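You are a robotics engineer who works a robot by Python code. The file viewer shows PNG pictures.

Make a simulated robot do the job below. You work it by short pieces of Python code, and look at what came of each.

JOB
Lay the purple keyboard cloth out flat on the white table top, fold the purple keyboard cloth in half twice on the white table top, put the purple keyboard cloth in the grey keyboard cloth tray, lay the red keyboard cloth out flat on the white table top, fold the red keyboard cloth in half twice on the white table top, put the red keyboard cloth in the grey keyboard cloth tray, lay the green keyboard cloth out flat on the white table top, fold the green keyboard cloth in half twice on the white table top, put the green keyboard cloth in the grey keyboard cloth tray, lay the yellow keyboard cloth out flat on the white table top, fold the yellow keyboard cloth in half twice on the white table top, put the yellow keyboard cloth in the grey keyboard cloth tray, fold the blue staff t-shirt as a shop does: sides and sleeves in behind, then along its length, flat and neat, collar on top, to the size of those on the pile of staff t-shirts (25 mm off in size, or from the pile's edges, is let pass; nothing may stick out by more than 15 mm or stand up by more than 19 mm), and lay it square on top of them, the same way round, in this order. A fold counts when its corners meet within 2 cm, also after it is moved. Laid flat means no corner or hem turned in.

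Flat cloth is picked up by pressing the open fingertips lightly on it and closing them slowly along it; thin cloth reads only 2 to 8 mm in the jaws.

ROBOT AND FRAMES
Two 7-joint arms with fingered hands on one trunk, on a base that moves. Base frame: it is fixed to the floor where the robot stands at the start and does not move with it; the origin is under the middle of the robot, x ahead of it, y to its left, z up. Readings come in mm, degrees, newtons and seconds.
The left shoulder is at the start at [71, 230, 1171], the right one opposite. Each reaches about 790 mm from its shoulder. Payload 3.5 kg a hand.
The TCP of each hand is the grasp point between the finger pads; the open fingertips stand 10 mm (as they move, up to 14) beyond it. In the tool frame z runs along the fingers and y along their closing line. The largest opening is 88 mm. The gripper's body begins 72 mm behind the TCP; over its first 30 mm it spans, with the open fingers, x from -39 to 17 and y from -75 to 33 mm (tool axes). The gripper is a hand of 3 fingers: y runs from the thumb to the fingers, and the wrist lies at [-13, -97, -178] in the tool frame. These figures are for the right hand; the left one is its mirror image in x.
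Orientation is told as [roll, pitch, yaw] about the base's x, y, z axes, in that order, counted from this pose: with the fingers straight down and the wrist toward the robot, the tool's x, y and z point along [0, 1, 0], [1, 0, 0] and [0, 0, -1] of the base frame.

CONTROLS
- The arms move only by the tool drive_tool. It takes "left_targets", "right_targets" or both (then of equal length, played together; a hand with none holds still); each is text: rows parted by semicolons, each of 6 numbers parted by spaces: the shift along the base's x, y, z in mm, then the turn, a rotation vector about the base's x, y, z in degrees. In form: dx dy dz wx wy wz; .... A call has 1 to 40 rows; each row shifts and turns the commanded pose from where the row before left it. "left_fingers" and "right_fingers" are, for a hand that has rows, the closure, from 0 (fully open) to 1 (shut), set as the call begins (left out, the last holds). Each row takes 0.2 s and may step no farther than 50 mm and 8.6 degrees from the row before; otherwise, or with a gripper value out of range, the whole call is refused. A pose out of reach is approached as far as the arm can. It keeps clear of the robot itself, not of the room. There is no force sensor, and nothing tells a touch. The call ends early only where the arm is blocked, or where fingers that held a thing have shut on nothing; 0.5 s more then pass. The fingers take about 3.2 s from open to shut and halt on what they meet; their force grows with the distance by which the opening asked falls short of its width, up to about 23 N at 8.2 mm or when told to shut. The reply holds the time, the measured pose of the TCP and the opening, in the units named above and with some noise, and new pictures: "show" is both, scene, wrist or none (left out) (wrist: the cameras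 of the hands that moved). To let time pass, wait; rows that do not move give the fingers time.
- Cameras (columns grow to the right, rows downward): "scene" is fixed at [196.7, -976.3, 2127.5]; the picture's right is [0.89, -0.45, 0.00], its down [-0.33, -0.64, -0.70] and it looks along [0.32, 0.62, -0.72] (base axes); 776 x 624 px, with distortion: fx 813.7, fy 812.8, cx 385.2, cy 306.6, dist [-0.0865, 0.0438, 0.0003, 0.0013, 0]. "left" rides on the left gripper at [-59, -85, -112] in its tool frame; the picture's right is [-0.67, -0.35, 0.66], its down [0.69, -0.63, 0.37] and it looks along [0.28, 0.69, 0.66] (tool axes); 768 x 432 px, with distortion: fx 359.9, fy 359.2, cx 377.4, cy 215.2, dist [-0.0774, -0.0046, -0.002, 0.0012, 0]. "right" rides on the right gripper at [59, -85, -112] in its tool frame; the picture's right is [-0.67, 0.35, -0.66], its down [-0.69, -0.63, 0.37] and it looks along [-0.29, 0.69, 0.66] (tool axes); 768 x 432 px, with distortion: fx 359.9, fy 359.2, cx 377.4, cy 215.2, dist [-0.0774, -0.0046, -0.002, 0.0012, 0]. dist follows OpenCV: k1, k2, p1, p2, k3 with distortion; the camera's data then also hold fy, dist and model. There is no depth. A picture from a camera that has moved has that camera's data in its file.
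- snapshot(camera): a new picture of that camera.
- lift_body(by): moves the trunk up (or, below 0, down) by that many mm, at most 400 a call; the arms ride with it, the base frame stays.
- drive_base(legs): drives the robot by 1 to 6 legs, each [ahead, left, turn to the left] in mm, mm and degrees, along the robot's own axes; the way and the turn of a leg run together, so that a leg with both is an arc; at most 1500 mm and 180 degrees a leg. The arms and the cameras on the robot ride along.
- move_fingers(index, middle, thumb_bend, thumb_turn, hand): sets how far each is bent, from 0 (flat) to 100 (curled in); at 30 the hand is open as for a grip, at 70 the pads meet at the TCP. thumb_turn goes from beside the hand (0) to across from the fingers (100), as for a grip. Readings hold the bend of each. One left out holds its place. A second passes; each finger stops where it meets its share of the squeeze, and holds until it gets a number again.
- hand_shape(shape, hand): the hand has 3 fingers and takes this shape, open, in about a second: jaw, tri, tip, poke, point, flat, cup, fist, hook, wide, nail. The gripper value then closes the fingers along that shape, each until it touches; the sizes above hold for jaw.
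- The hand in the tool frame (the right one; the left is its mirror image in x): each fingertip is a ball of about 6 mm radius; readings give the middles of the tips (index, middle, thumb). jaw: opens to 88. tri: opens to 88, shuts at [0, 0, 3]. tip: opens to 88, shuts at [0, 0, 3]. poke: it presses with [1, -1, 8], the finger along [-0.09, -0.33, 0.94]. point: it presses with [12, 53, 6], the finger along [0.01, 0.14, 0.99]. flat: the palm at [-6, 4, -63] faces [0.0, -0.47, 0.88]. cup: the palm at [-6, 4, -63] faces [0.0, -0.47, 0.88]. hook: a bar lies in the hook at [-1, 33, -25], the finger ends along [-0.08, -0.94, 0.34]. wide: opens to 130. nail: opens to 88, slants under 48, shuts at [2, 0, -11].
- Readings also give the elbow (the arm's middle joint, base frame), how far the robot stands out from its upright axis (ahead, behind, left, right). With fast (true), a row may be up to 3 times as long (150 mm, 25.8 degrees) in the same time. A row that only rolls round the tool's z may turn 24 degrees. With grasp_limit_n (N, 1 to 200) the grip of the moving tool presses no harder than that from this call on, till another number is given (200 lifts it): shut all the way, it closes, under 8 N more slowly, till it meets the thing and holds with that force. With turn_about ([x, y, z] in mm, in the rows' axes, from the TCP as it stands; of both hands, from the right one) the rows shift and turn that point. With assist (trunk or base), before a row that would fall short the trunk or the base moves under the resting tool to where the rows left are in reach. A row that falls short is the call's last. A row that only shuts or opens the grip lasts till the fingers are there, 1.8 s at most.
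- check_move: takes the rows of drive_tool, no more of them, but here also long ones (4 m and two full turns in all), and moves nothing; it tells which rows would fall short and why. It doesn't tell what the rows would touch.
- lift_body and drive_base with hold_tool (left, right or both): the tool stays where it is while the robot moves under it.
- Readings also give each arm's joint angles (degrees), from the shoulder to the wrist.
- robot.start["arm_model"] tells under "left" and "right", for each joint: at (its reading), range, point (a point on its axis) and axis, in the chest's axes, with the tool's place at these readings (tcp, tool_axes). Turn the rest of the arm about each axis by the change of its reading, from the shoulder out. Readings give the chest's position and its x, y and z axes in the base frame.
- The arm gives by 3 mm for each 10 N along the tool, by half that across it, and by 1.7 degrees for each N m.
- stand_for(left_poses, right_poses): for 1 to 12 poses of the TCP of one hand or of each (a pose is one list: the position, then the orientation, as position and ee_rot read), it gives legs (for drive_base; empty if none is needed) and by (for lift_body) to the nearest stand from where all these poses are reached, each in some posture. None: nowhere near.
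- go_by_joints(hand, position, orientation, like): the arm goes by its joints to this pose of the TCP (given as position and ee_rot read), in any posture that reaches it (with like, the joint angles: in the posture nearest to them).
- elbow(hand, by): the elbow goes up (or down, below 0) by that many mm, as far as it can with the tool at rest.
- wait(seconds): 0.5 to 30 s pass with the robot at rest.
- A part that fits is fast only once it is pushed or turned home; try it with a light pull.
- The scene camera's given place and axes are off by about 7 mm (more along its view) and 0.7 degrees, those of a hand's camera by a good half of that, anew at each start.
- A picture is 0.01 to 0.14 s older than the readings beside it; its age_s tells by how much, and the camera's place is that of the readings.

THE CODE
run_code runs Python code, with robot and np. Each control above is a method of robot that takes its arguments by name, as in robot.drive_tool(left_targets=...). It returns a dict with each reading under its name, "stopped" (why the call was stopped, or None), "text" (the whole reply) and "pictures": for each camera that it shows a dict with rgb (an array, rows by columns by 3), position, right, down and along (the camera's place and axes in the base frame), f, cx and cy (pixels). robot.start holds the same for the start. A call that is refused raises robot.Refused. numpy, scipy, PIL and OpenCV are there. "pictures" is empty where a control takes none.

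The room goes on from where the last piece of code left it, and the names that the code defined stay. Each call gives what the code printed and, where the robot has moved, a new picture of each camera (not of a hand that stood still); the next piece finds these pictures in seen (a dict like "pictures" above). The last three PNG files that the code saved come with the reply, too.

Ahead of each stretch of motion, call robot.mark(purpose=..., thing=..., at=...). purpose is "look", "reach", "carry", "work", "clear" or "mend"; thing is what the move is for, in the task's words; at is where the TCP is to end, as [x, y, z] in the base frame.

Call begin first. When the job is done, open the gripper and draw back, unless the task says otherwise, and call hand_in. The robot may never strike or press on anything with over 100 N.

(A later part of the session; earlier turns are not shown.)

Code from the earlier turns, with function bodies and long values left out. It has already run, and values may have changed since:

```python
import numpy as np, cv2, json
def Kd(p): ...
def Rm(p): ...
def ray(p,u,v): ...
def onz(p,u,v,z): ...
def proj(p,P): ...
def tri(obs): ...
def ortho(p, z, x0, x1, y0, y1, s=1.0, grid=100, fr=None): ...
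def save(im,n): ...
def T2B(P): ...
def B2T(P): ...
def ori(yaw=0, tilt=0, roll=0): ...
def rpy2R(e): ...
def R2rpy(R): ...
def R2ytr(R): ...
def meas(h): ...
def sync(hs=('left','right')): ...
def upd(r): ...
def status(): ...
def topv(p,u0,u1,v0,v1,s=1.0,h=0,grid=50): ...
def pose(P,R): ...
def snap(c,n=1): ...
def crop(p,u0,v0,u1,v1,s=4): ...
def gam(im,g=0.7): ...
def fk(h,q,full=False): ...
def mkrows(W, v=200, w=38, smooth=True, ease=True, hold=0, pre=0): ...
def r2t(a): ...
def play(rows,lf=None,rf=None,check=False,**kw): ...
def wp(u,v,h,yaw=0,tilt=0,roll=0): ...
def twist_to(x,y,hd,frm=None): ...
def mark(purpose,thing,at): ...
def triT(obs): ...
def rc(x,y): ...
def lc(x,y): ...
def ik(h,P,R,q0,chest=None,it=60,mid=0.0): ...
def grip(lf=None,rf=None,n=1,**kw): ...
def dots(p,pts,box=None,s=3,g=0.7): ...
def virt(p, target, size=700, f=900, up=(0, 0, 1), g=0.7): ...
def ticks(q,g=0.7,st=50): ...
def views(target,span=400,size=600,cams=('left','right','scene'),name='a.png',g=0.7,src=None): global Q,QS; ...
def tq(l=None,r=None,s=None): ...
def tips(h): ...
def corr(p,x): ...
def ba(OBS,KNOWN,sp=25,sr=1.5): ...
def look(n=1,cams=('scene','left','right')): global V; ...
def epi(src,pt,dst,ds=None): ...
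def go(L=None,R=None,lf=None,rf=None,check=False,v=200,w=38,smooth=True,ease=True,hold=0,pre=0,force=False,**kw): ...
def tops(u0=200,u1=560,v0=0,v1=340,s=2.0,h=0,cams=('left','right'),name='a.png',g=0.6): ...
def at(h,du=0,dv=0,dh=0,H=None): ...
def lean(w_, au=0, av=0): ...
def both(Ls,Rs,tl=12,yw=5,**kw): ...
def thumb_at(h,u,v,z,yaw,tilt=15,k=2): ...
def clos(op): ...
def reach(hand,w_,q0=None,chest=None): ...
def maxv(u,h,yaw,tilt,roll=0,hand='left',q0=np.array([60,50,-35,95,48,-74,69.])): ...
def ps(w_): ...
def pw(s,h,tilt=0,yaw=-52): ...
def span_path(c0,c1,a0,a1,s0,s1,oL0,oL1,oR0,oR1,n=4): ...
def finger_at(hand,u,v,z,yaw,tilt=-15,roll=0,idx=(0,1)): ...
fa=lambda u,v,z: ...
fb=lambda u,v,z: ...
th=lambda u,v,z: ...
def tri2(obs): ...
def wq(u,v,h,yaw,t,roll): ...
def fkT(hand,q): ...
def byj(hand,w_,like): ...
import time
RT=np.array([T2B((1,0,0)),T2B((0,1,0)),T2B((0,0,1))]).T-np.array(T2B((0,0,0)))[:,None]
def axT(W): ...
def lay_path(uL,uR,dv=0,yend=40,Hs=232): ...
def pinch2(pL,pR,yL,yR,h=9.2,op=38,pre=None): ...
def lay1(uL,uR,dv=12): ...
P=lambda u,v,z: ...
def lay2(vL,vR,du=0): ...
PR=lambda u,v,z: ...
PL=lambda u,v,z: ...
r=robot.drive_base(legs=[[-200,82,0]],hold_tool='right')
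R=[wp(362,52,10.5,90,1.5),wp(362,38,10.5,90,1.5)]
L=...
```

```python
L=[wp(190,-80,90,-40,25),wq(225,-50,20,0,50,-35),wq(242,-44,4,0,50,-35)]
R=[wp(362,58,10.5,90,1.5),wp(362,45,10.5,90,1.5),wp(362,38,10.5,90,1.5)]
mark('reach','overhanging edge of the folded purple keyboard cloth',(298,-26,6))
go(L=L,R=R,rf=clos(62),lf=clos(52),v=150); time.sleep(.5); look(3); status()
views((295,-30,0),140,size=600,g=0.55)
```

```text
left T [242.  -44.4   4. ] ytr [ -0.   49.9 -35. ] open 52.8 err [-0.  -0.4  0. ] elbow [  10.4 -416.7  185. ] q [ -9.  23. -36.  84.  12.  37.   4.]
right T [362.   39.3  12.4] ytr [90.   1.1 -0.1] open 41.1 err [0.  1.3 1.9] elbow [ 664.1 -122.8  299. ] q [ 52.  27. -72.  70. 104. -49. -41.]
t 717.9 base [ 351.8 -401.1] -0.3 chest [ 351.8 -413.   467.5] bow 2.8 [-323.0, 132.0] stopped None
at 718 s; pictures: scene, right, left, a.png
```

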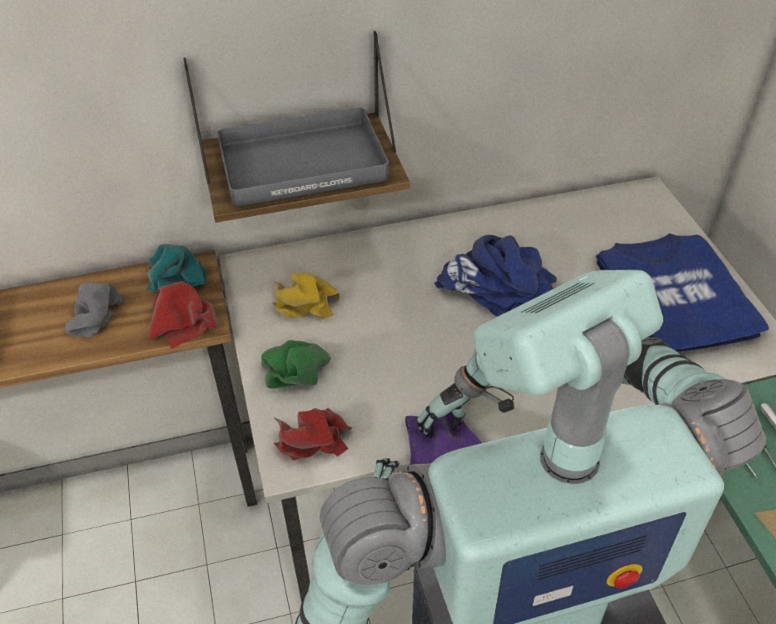

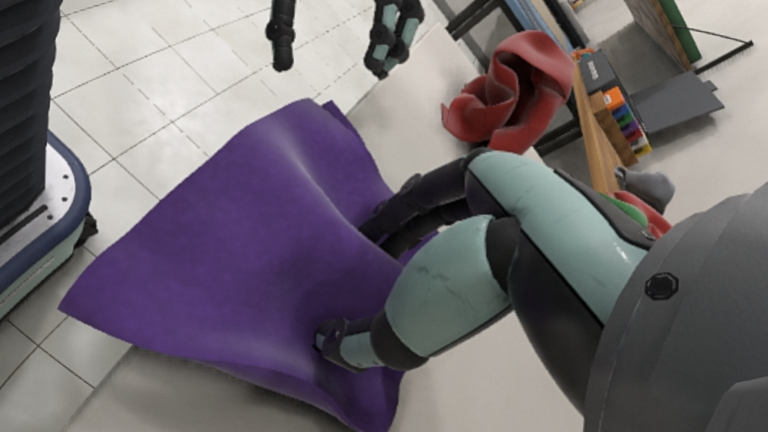

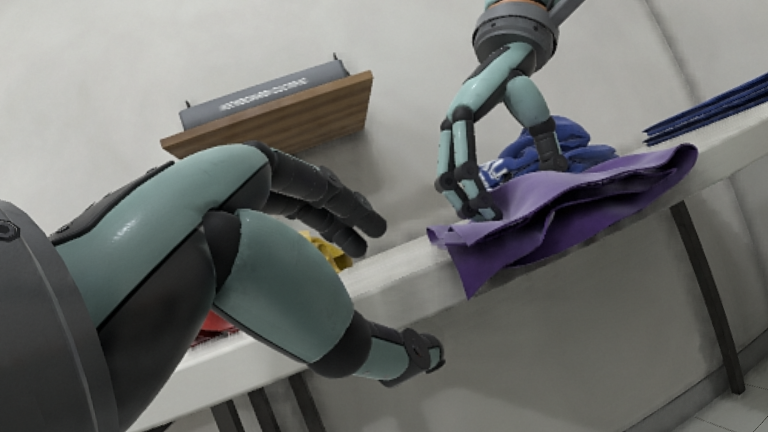

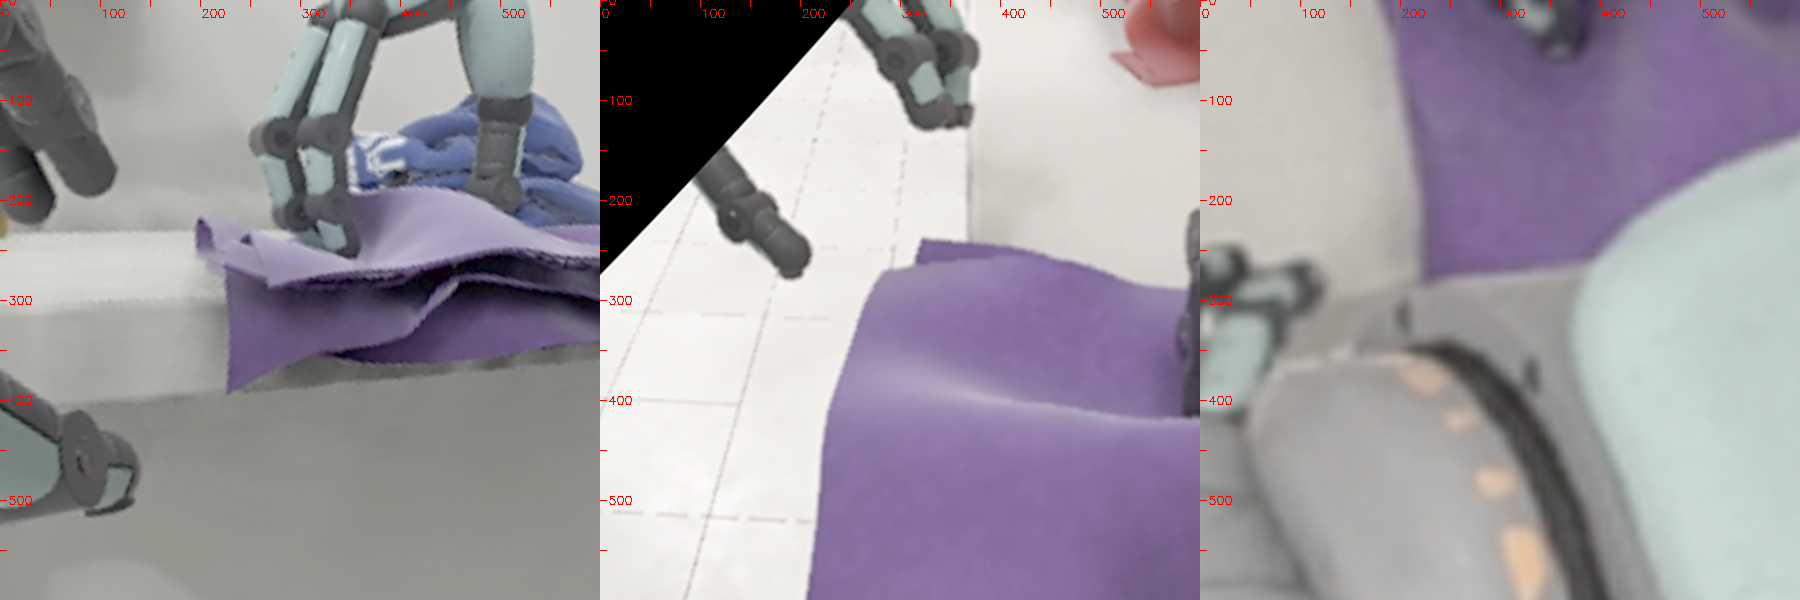

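```python
print('L1',tq(l=(268,286),r=(280,272)))
print('L2',tq(l=(215,265),r=(322,240)))
views((295,-30,-3),70,size=800,g=0.5,cams=('left','right'))
```

```text
L1 (array([286.3, -34.9,   3. ]), [1.4, 1.4])
L2 (array([277.1, -25.3,   6.9]), [1.8, 1.8])
at 718 s; pictures: a.png
```

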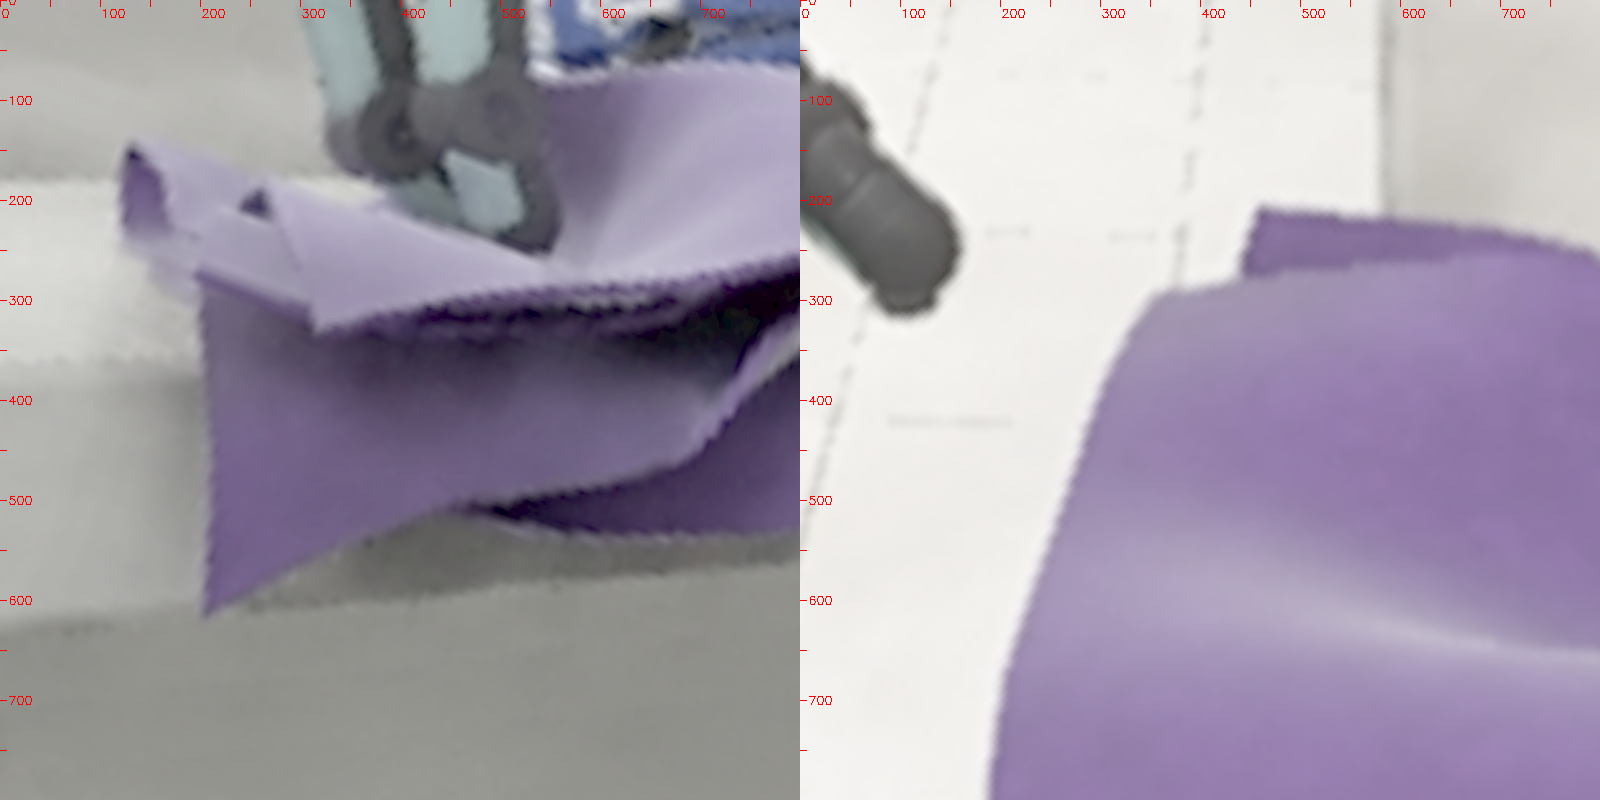

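```python
def tipq(hand,P,t,roll,op,which='thumb',yaw=0):
    W=wq(0,0,0,yaw,t,roll); M=RT.T@W[1]
    sx=-1 if hand=='left' else 1
    off={'thumb':np.array([0,-(op/2+6.5),3.]),'fingers':np.array([-2.*sx,op/2+6.5,3.]),'mid':np.array([0,0,3.])}[which]
    c=np.array(P,float)-M@off
    return wq(*c,yaw,t,roll)
mark('mend','square the upper half of the folded purple keyboard cloth',(297,-22,11))
go(L=[tipq('left',(270,-58,-8),50,-35,24)],lf=clos(24),v=60); grip(lf=clos(24))
go(L=[tipq('left',(290,-48,-6),50,-35,24),tipq('left',(297,-34,-5),50,-35,24),tipq('left',(299,-25,4),50,-35,24)],v=50); look(3); status()
views((297,-28,3),90,size=700,g=0.5,cams=('left','right'))
```

```text
left T [297.3 -15.5  19.6] ytr [  0.   49.8 -35. ] open 23.6 err [-0.  -0.5 -0.2] elbow [  50.7 -399.1  172. ] q [ -6.  15. -35.  83.  13.  29.   2.]
right T [362.1  39.3  12.4] ytr [90.   1.1 -0.1] open 41.0 err [0.1 1.3 1.9] elbow [ 664.1 -122.8  299. ] q [ 52.  27. -72.  70. 104. -49. -41.]
t 721.2 base [ 351.8 -401.1] -0.3 chest [ 352.  -412.8  467.5] bow 2.8 [-323.0, 132.0] stopped None
at 721 s; pictures: scene, left, a.png
```

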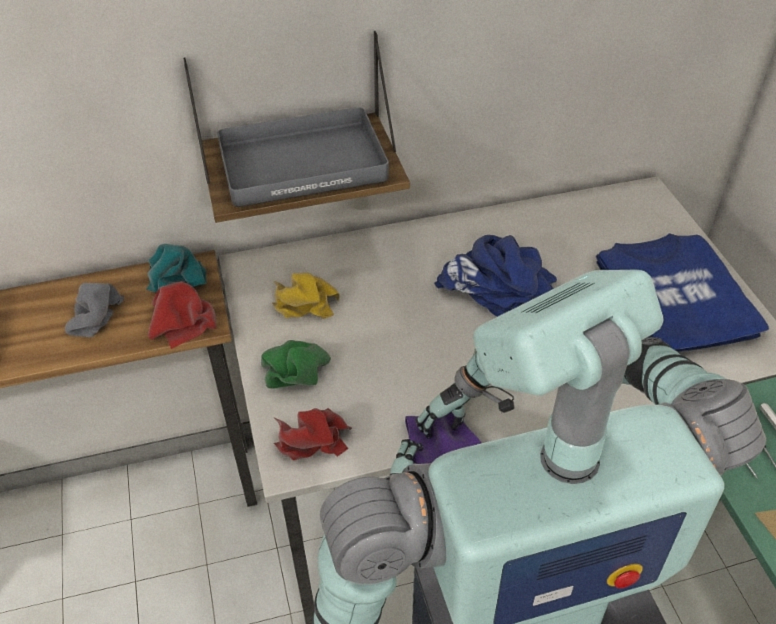

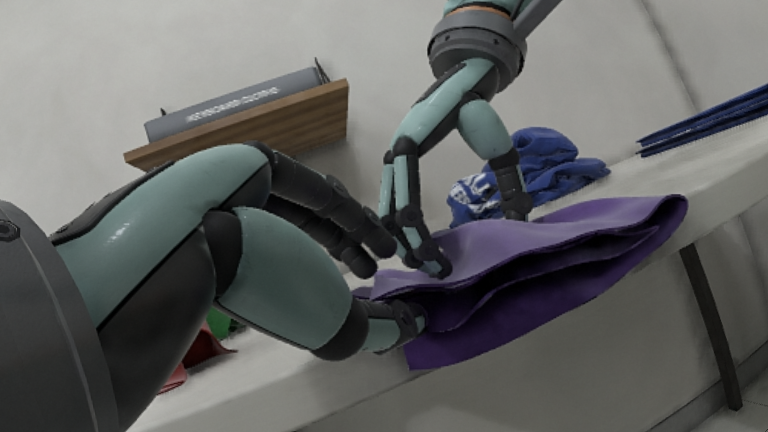

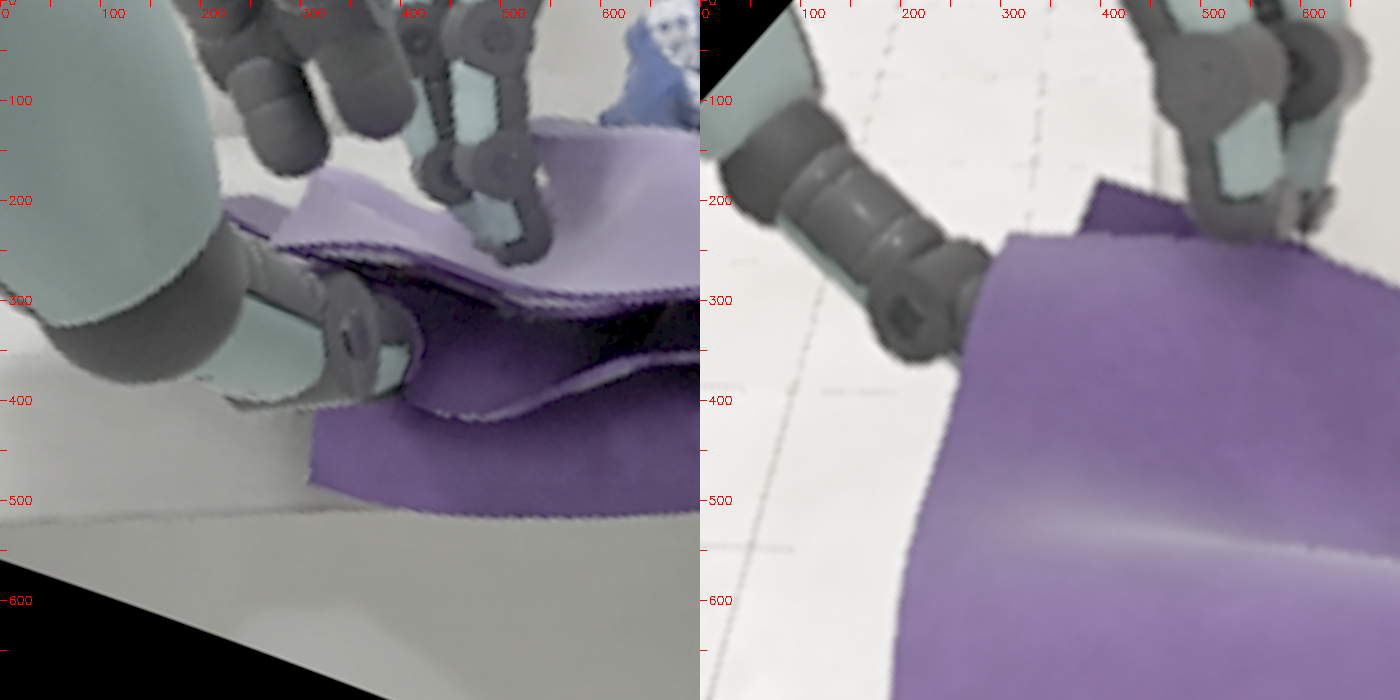

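```python
go(L=[tipq('left',(299,-25,5),50,-35,0)],lf=1.0,v=14,hold=4); grip(lf=1.0)
go(L=[tipq('left',(299,-22,28),50,-35,0)],v=40); look(3); status()
views((310,-25,8),130,size=700,g=0.5,cams=('left','right'))
```

```text
left T [297.7 -19.8  34.5] ytr [  0.   49.8 -34.9] open 0.0 err [ 0.5 -0.1 -0.1] elbow [  49.  -410.7  173. ] q [ -8.  15. -35.  88.  14.  26.   2.]
right T [361.9  38.6  12.6] ytr [90.1  1.3 -0. ] open 40.7 err [-0.1  0.6  2.1] elbow [ 664.1 -122.8  299. ] q [ 52.  27. -72.  70. 104. -49. -41.]
t 725.0 base [ 351.8 -401.1] -0.3 chest [ 352.2 -412.9  467.5] bow 2.8 [-323.0, 132.0] stopped None
at 725 s; pictures: scene, left, a.png
```

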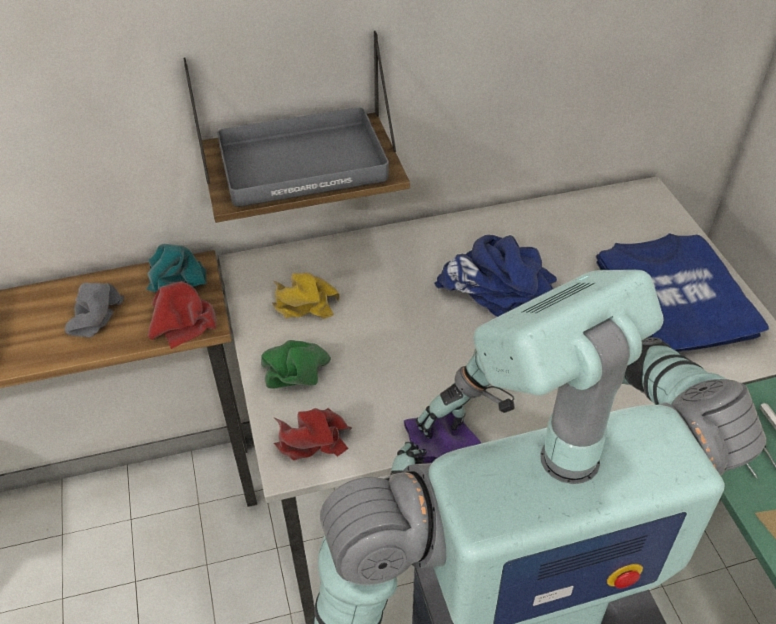

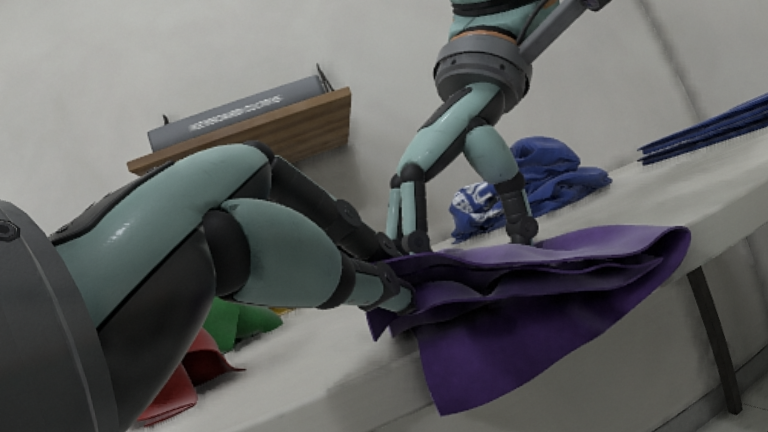

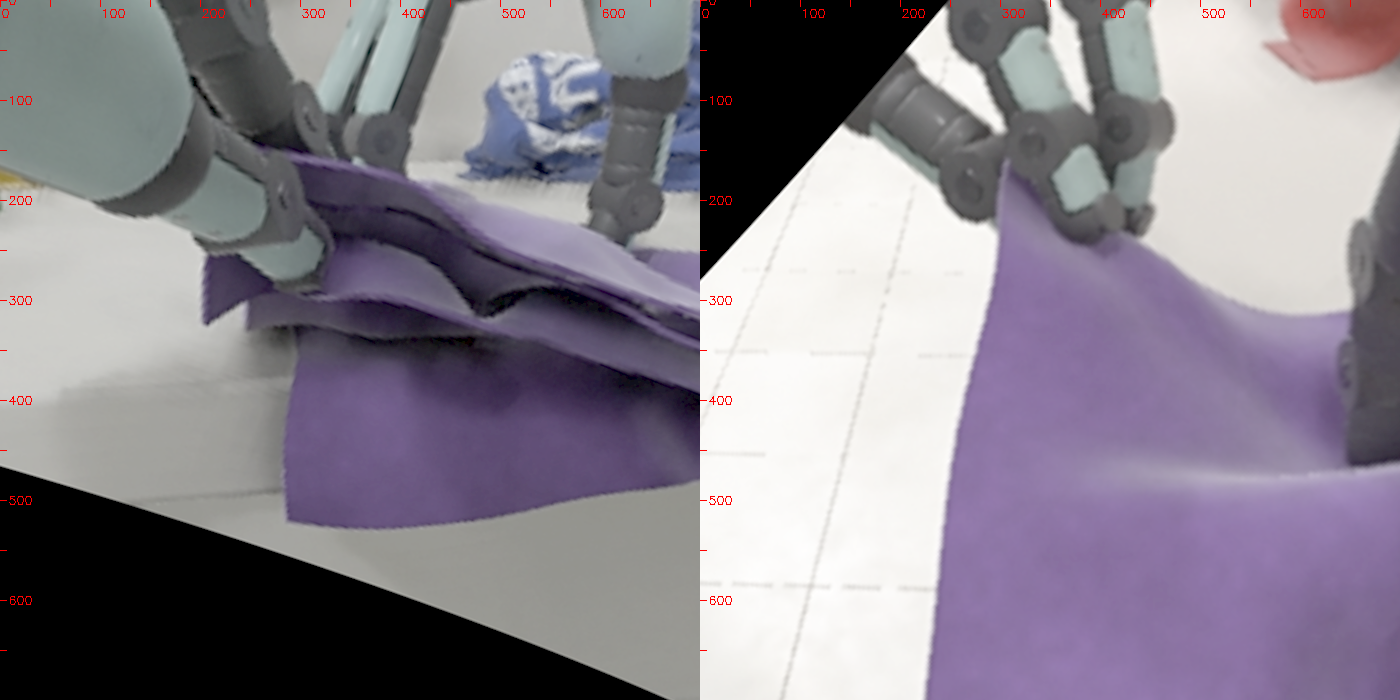

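```python
go(L=[tipq('left',(299,-23,27),50,-35,22)],lf=clos(22),v=14,hold=2); grip(lf=clos(22)); time.sleep(.4); look(3); status()
views((310,-25,8),130,size=700,g=0.5,cams=('left','right'))
```

```text
left T [297.3 -14.3  41.9] ytr [ -0.   49.9 -35. ] open 23.2 err [ 0.  -0.7 -0.1] elbow [  48.6 -408.7  173. ] q [ -8.  15. -34.  89.  15.  24.   3.]
right T [362.1  38.9  12.4] ytr [90.   1.1 -0.1] open 40.5 err [0.1 0.9 1.9] elbow [ 664.1 -122.8  299. ] q [ 52.  27. -72.  70. 104. -49. -41.]
t 726.8 base [ 351.8 -401.1] -0.3 chest [ 352.  -413.1  467.5] bow 2.8 [-323.0, 132.0] stopped None
at 727 s; pictures: scene, left, a.png
```

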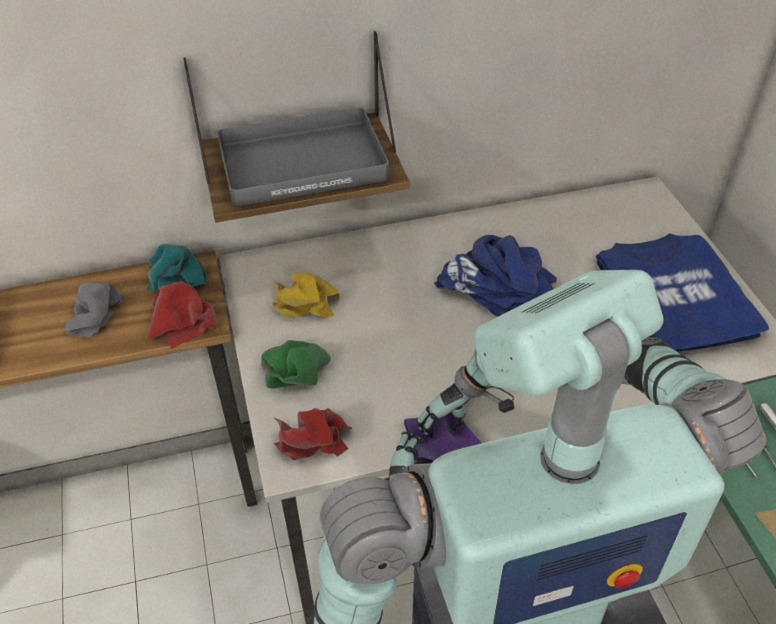

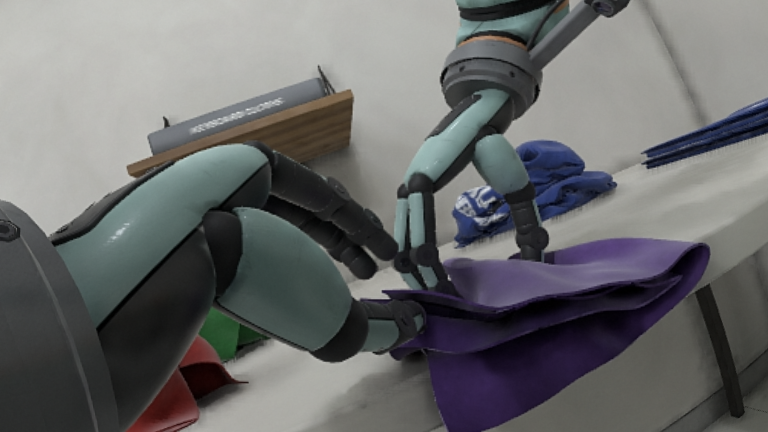

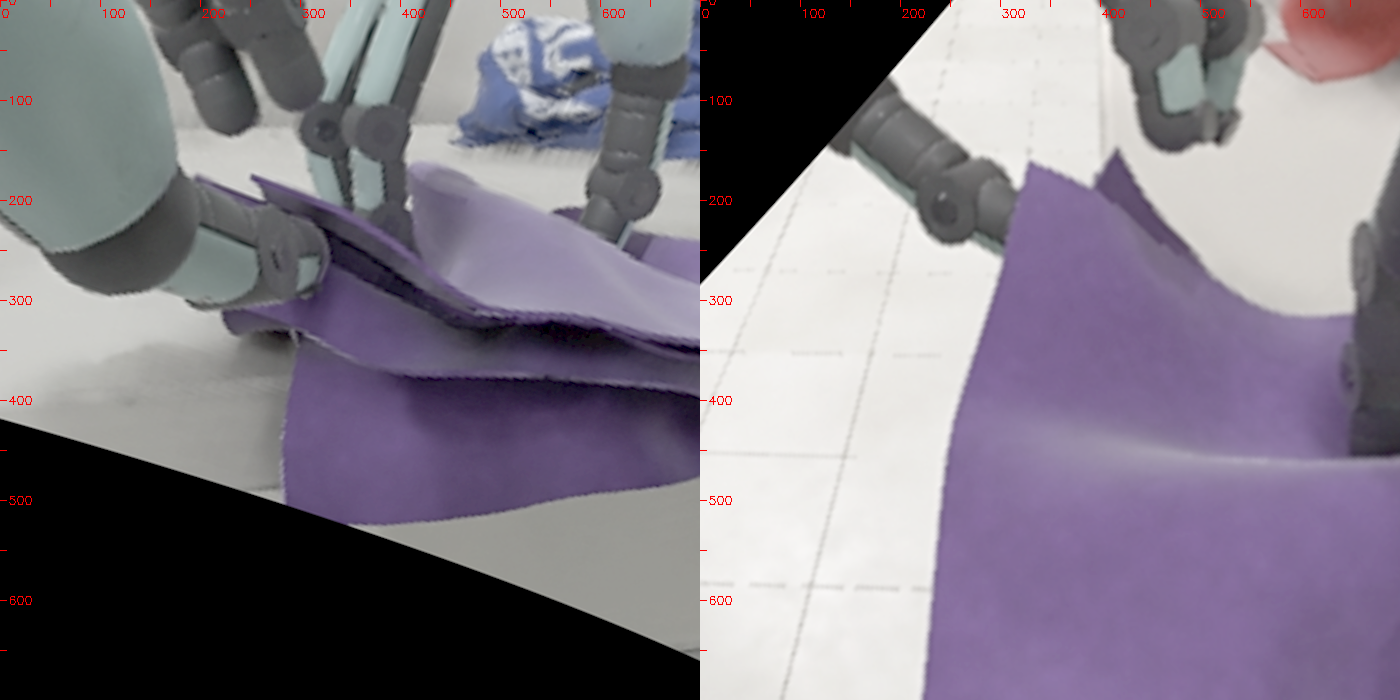

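```python
go(L=[tipq('left',(299,-22,27),50,-35,0)],lf=1.0,v=14,hold=4); grip(lf=1.0)
go(L=[tipq('left',(296,-32,30),50,-35,0)],v=30); look(3); status()
views((310,-25,8),130,size=700,g=0.5,cams=('left','right'))
```

```text
left T [294.8 -29.4  36.3] ytr [ -0.   49.9 -35. ] open 0.0 err [ 0.5  0.3 -0.3] elbow [  44.8 -419.7  175. ] q [-10.  16. -35.  90.  14.  26.   2.]
right T [362.   38.8  12.5] ytr [90.1  1.2  0. ] open 40.6 err [0.  0.8 2. ] elbow [ 664.1 -122.8  299. ] q [ 52.  27. -72.  70. 104. -49. -41.]
t 730.5 base [ 351.8 -401.1] -0.3 chest [ 352.2 -412.9  467.5] bow 2.8 [-323.0, 132.0] stopped None
at 731 s; pictures: scene, left, a.png
```

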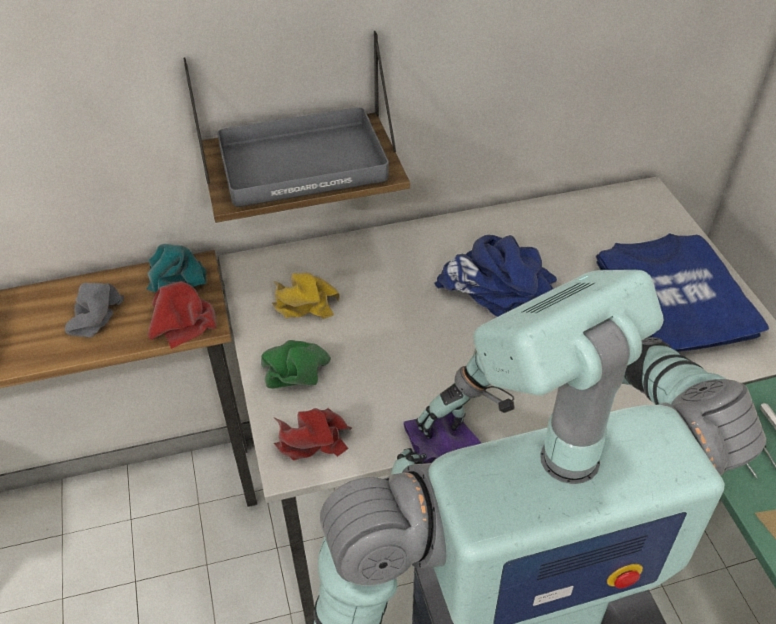

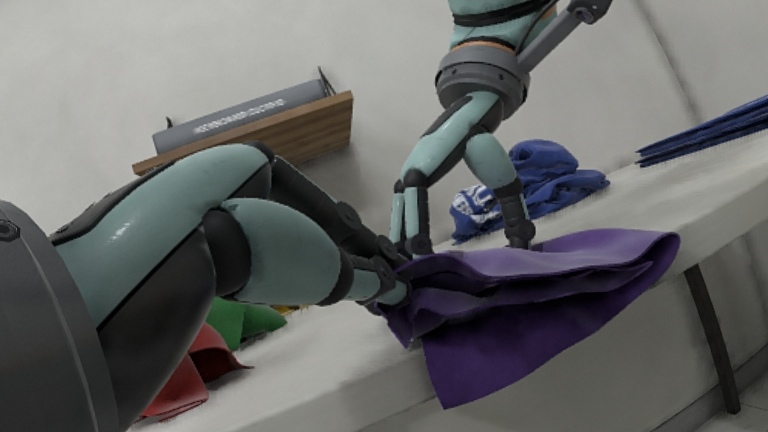

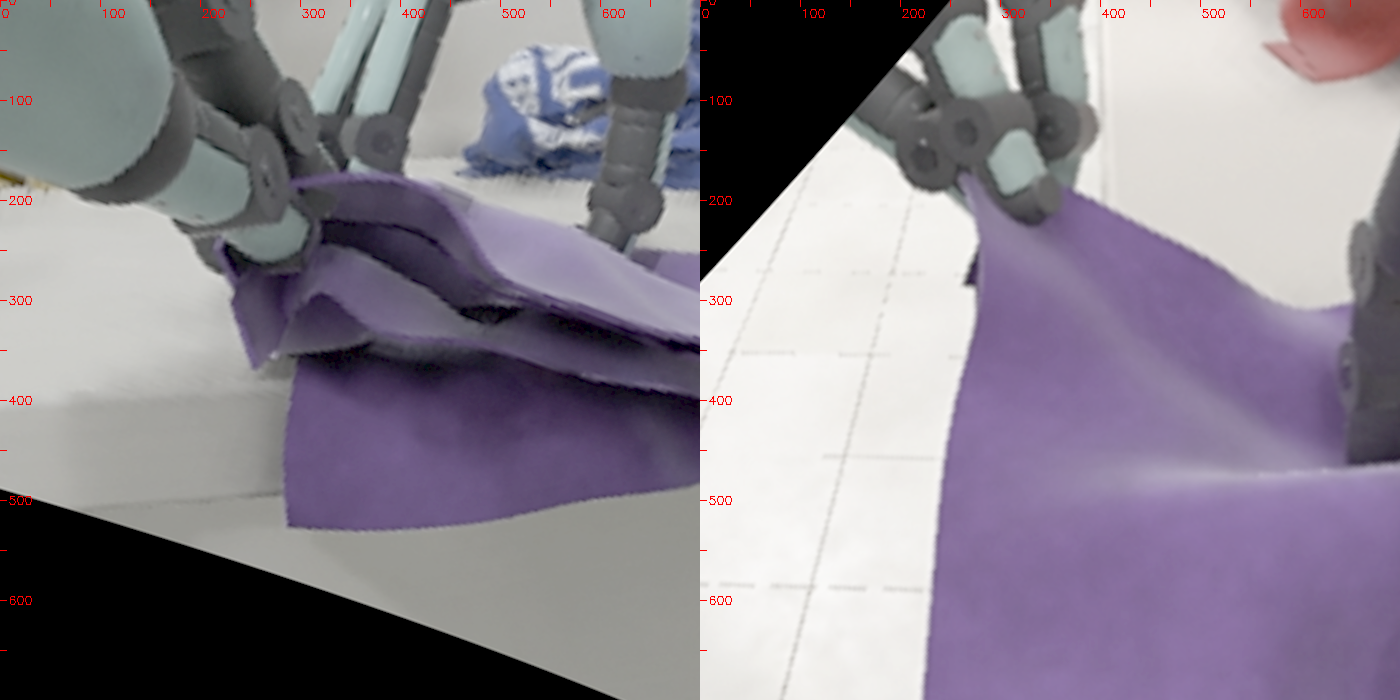

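```python
go(L=[tipq('left',(297,-30,14),50,-35,24)],lf=clos(24),v=16,hold=1); grip(lf=clos(24))
go(L=[tipq('left',(275,-55,8),50,-35,24),tipq('left',(255,-62,0),50,-35,24)],v=60)
go(R=[wp(362,38,40,90,1.5),wp(400,20,75,70,15)],rf=clos(30),v=100); time.sleep(.5); look(3); status()
views((310,-20,0),150,size=600,g=0.5)
tops(230,480,-70,130,s=3.2,h=4,cams=('right','scene'),name='b.png')
```

```text
!! stopped in row 6 (right hand): the held thing left the tool; the commanded pose is now the measured one ["right joints allow a turn about the tool's z of: [0.0, 0.0]", 'stopped in row 6 (right hand): the held thing left the tool; the commanded pose is now the measured one']
Traceback (most recent call last):
  File "code245", line 3, in <module>
    go(R=[wp(362,38,40,90,1.5),wp(400,20,75,70,15)],rf=clos(30),v=100); time.sleep(.5); look(3); status()
    ~~^^^^^^^^^^^^^^^^^^^^^^^^^^^^^^^^^^^^^^^^^^^^^^^^^^^^^^^^^^^^^^^^
  File "code37", line 12, in go
    return play(rows,lf,rf,False,**kw)
  File "code7", line 48, in play
    print('!!',r['stopped'],[l for l in r['text'].split('\n') if not any(l.startswith(k) for k in('left_','right_','chest','time','robot x','stands','trunk'))]); sync(hs); raise RuntimeError('move fell short')
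                                                                                                                                                                            ^^^^^^^^^^^^^^^^^^^^^^^^^^^^^^^^^^^^^
RuntimeError: move fell short
at 736 s; pictures: scene, right, left
```

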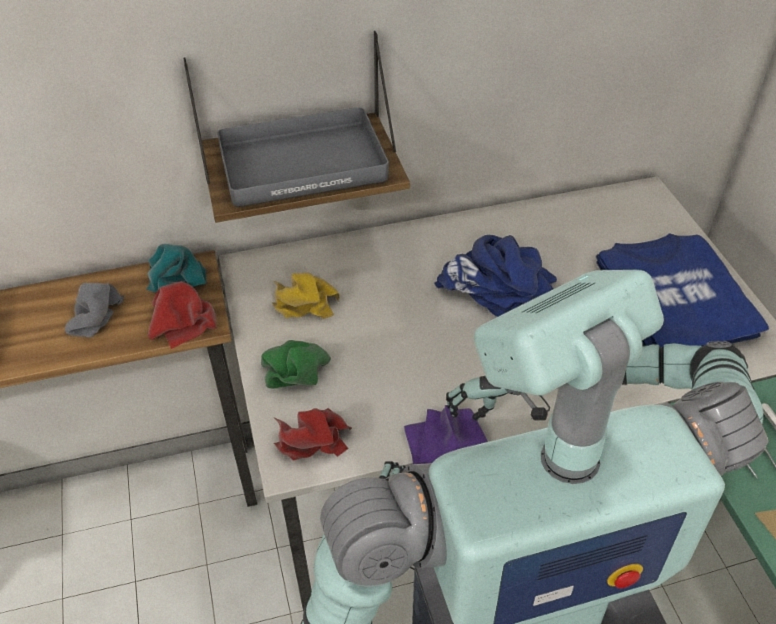

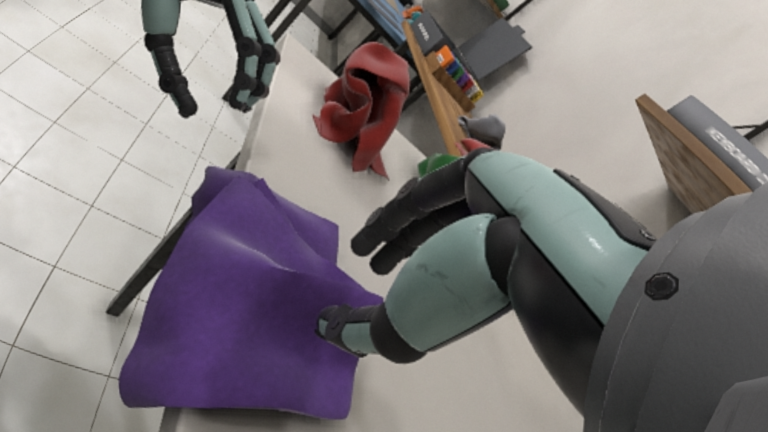

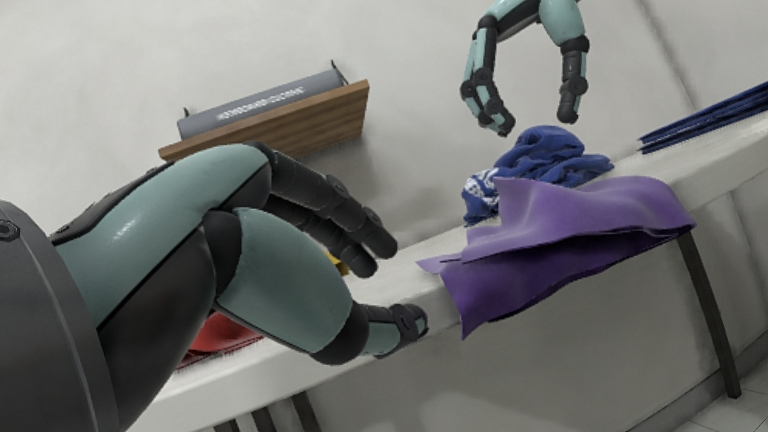

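```python
look(4); status()
views((340,0,5),200,size=600,g=0.5)
tops(230,480,-70,130,s=3.2,h=4,cams=('right','scene'),name='b.png')
```

```text
left T [253.3 -52.2  15.8] ytr [ -0.   49.9 -35. ] open 26.6 err [ 0.  -0.2  0. ] elbow [  15. -429.  185.] q [-12.  22. -36.  88.  12.  34.   4.]
right T [400.8  20.7  75.2] ytr [69.9 15.  -0. ] open 27.3 err [0. 0. 0.] elbow [ 762.8 -169.6  311. ] q [ 43.  45. -68.  98.  80. -29. -14.]
t 735.5 base [ 351.8 -401.1] -0.3 chest [ 352.6 -413.   467.3] bow 2.8 [-323.0, 132.0] stopped stopped in row 6 (right hand): the held thing left the tool; the commanded pose is now the measured one
at 736 s; pictures: a.png, b.png
```

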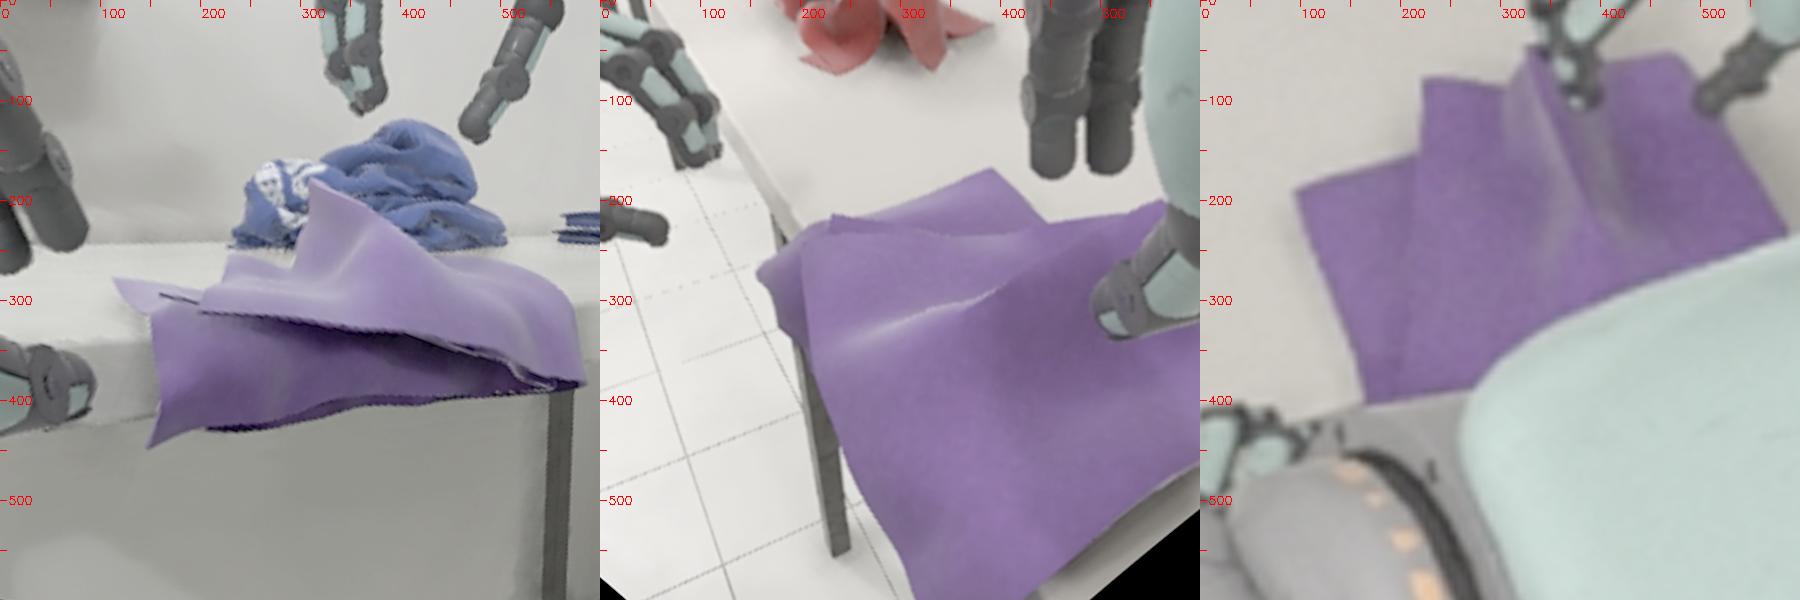

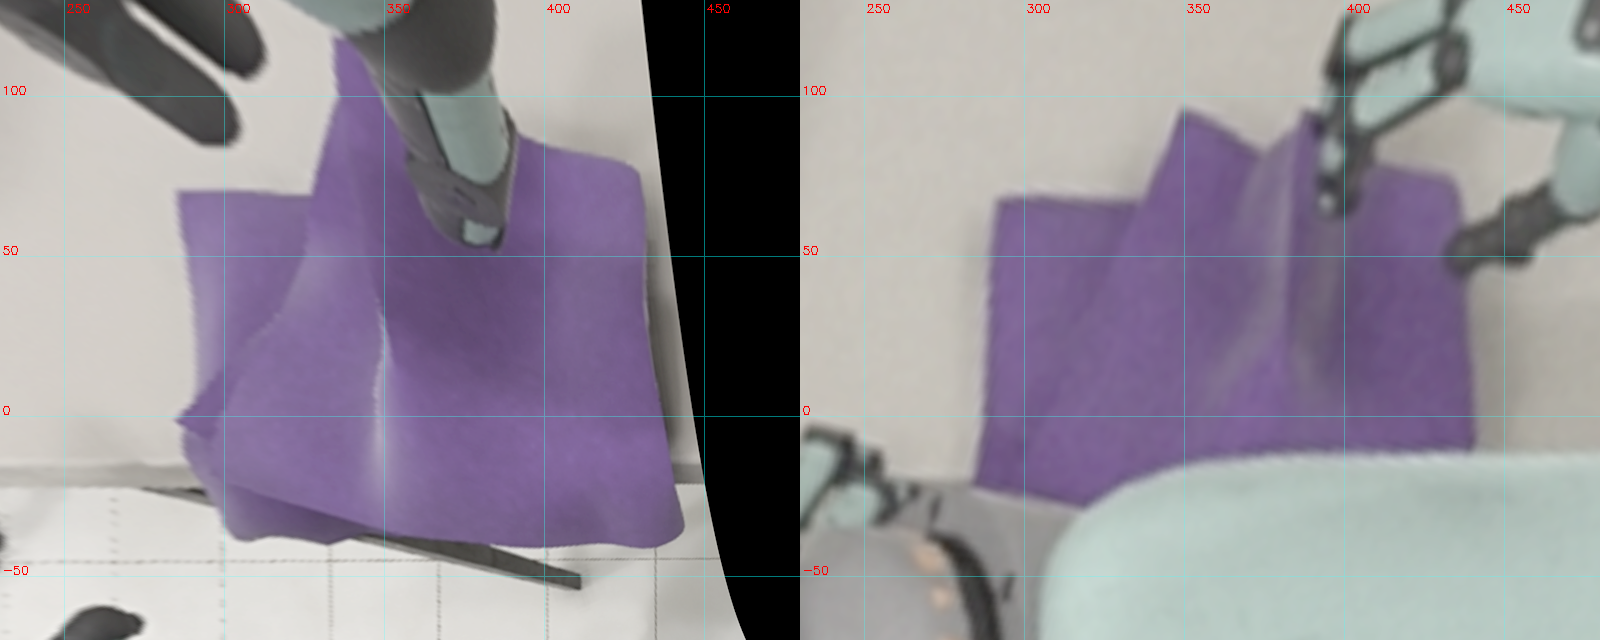

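```python
mark('mend','upper half of the folded purple keyboard cloth',(335,85,15))
L=[wq(240,-45,60,-10,35,-25),wp(270,30,95,-45,10),wp(310,95,70,-65,0)]
R=[wp(420,30,75,75,17),wp(435,45,70,85,20),wp(440,55,60,90,22)]
if go(L=L,R=R,check=True):
    go(L=L,R=R,lf=clos(20),rf=clos(16),w=42); time.sleep(.3); look(4); status()
    views((350,65,12),140,size=600,g=0.5)
```

```text
12 rows: every row is in reach
left T [310.2  95.   70.1] ytr [-65.1  -0.   -0.1] open 20.4 err [0.2 0.  0.1] elbow [  24.  -149.2  273. ] q [ 43.  27. -48.  80.  79. -64.  -6.]
right T [439.9  55.3  60.5] ytr [89.9 22.  -0.2] open 14.7 err [-0.1  0.3  0.5] elbow [ 734.9 -168.3  288. ] q [ 41.  38. -55.  72. 135. -59. -71.]
t 738.5 base [ 351.8 -401.1] -0.3 chest [ 352.8 -410.7  467.1] bow 2.9 [-323.0, 132.0] stopped None
at 738 s; pictures: scene, right, left, a.png
```

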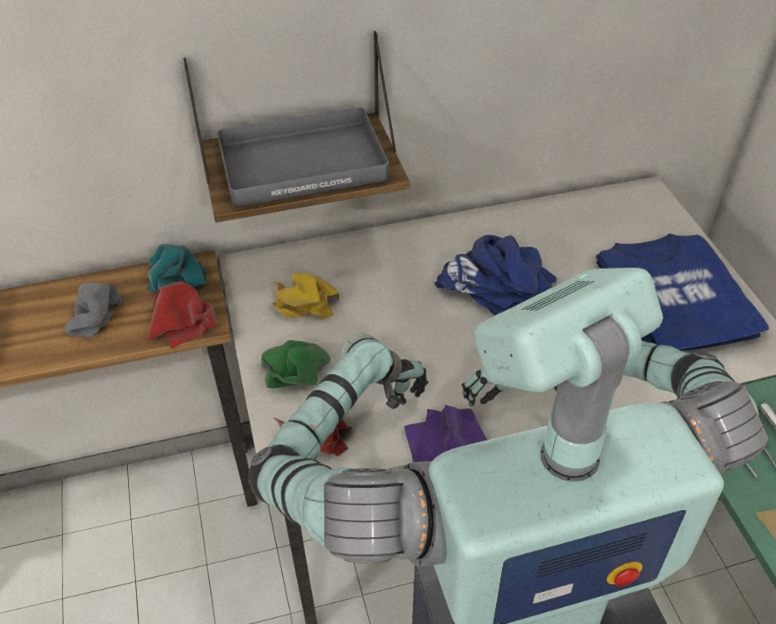

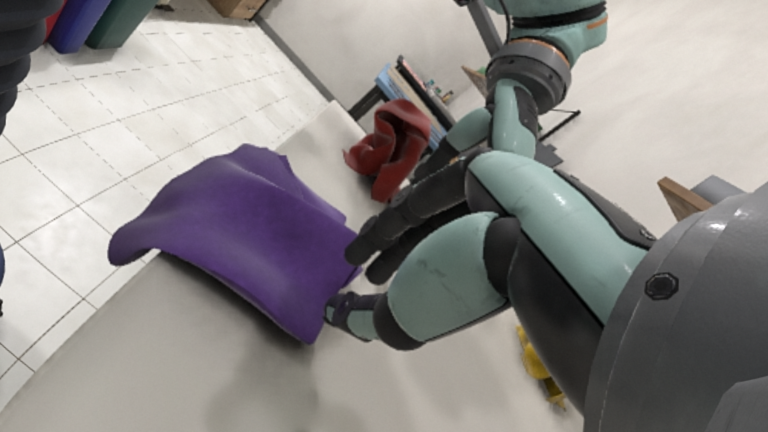

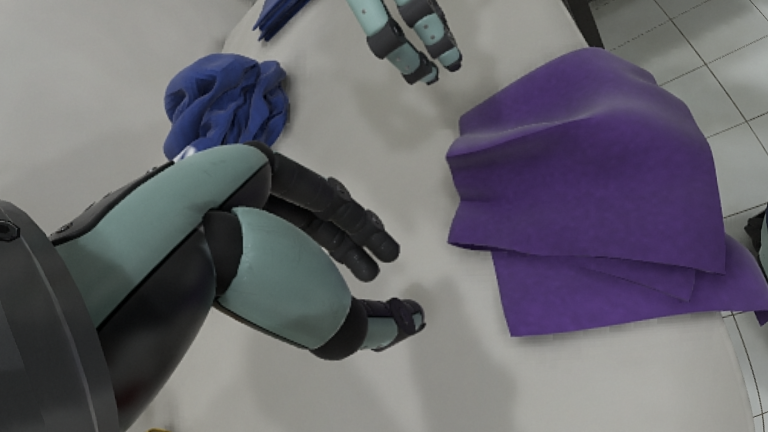

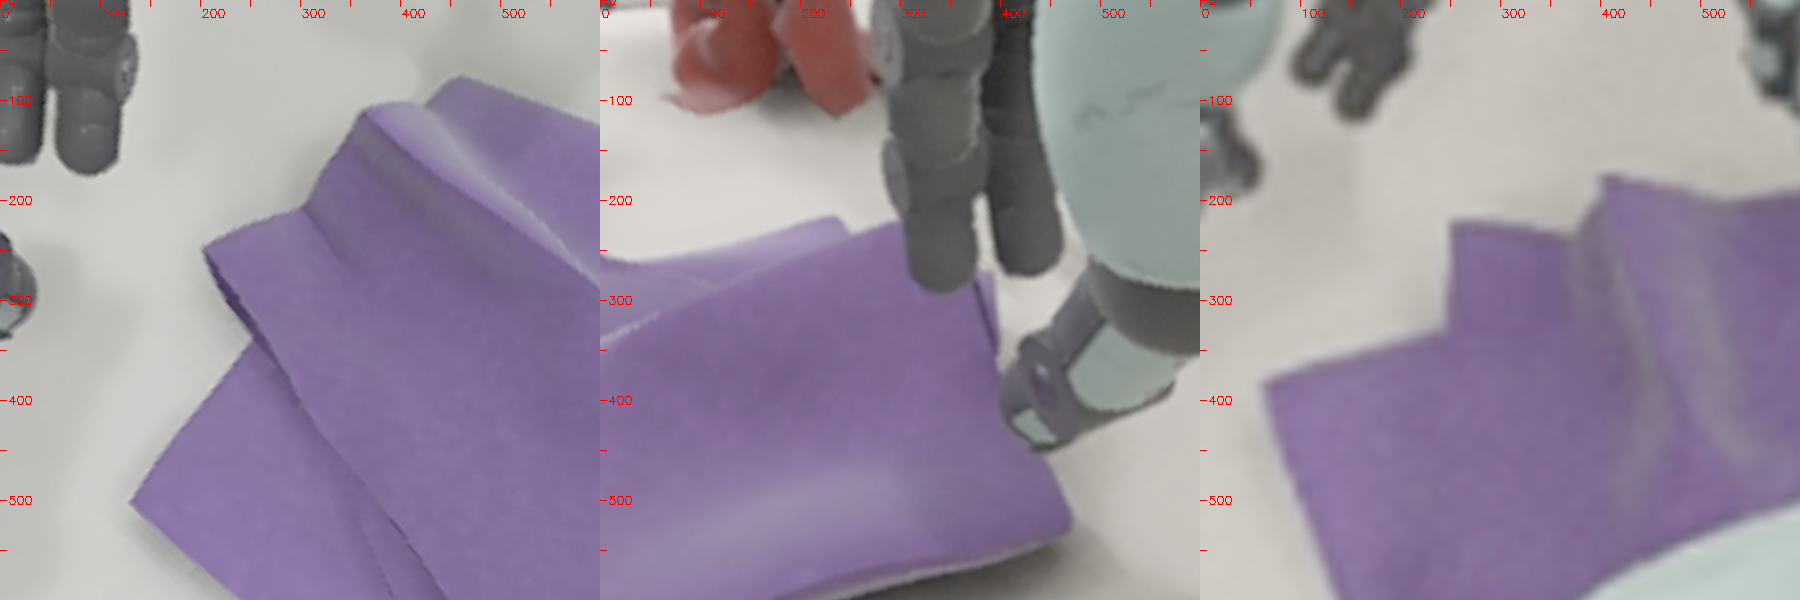

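```python
print(tq(l=(203,250),s=(253,222)))
print(tq(l=(305,207),s=(368,235)))
print(tq(l=(131,502),s=(62,383)))
print(tq(l=(368,107),s=(403,176)))
print(tq(l=(462,77),r=(470,520)))
tops(250,470,-60,130,s=3.6,h=5,cams=('left','scene'))
```

```text
(array([348.5,  91.8,  11.2]), [1.1, 1.1])
(array([372.1,  77.7,  12.9]), [1.3, 1.3])
(array([292.8,  71.1,  -1. ]), [0.1, 0.1])
(array([374.8,  63.8,  52.4]), [1.4, 1.4])
(array([434.6,  67.7,  13.9]), [0.4, 0.4])
at 738 s; pictures: a.png
```

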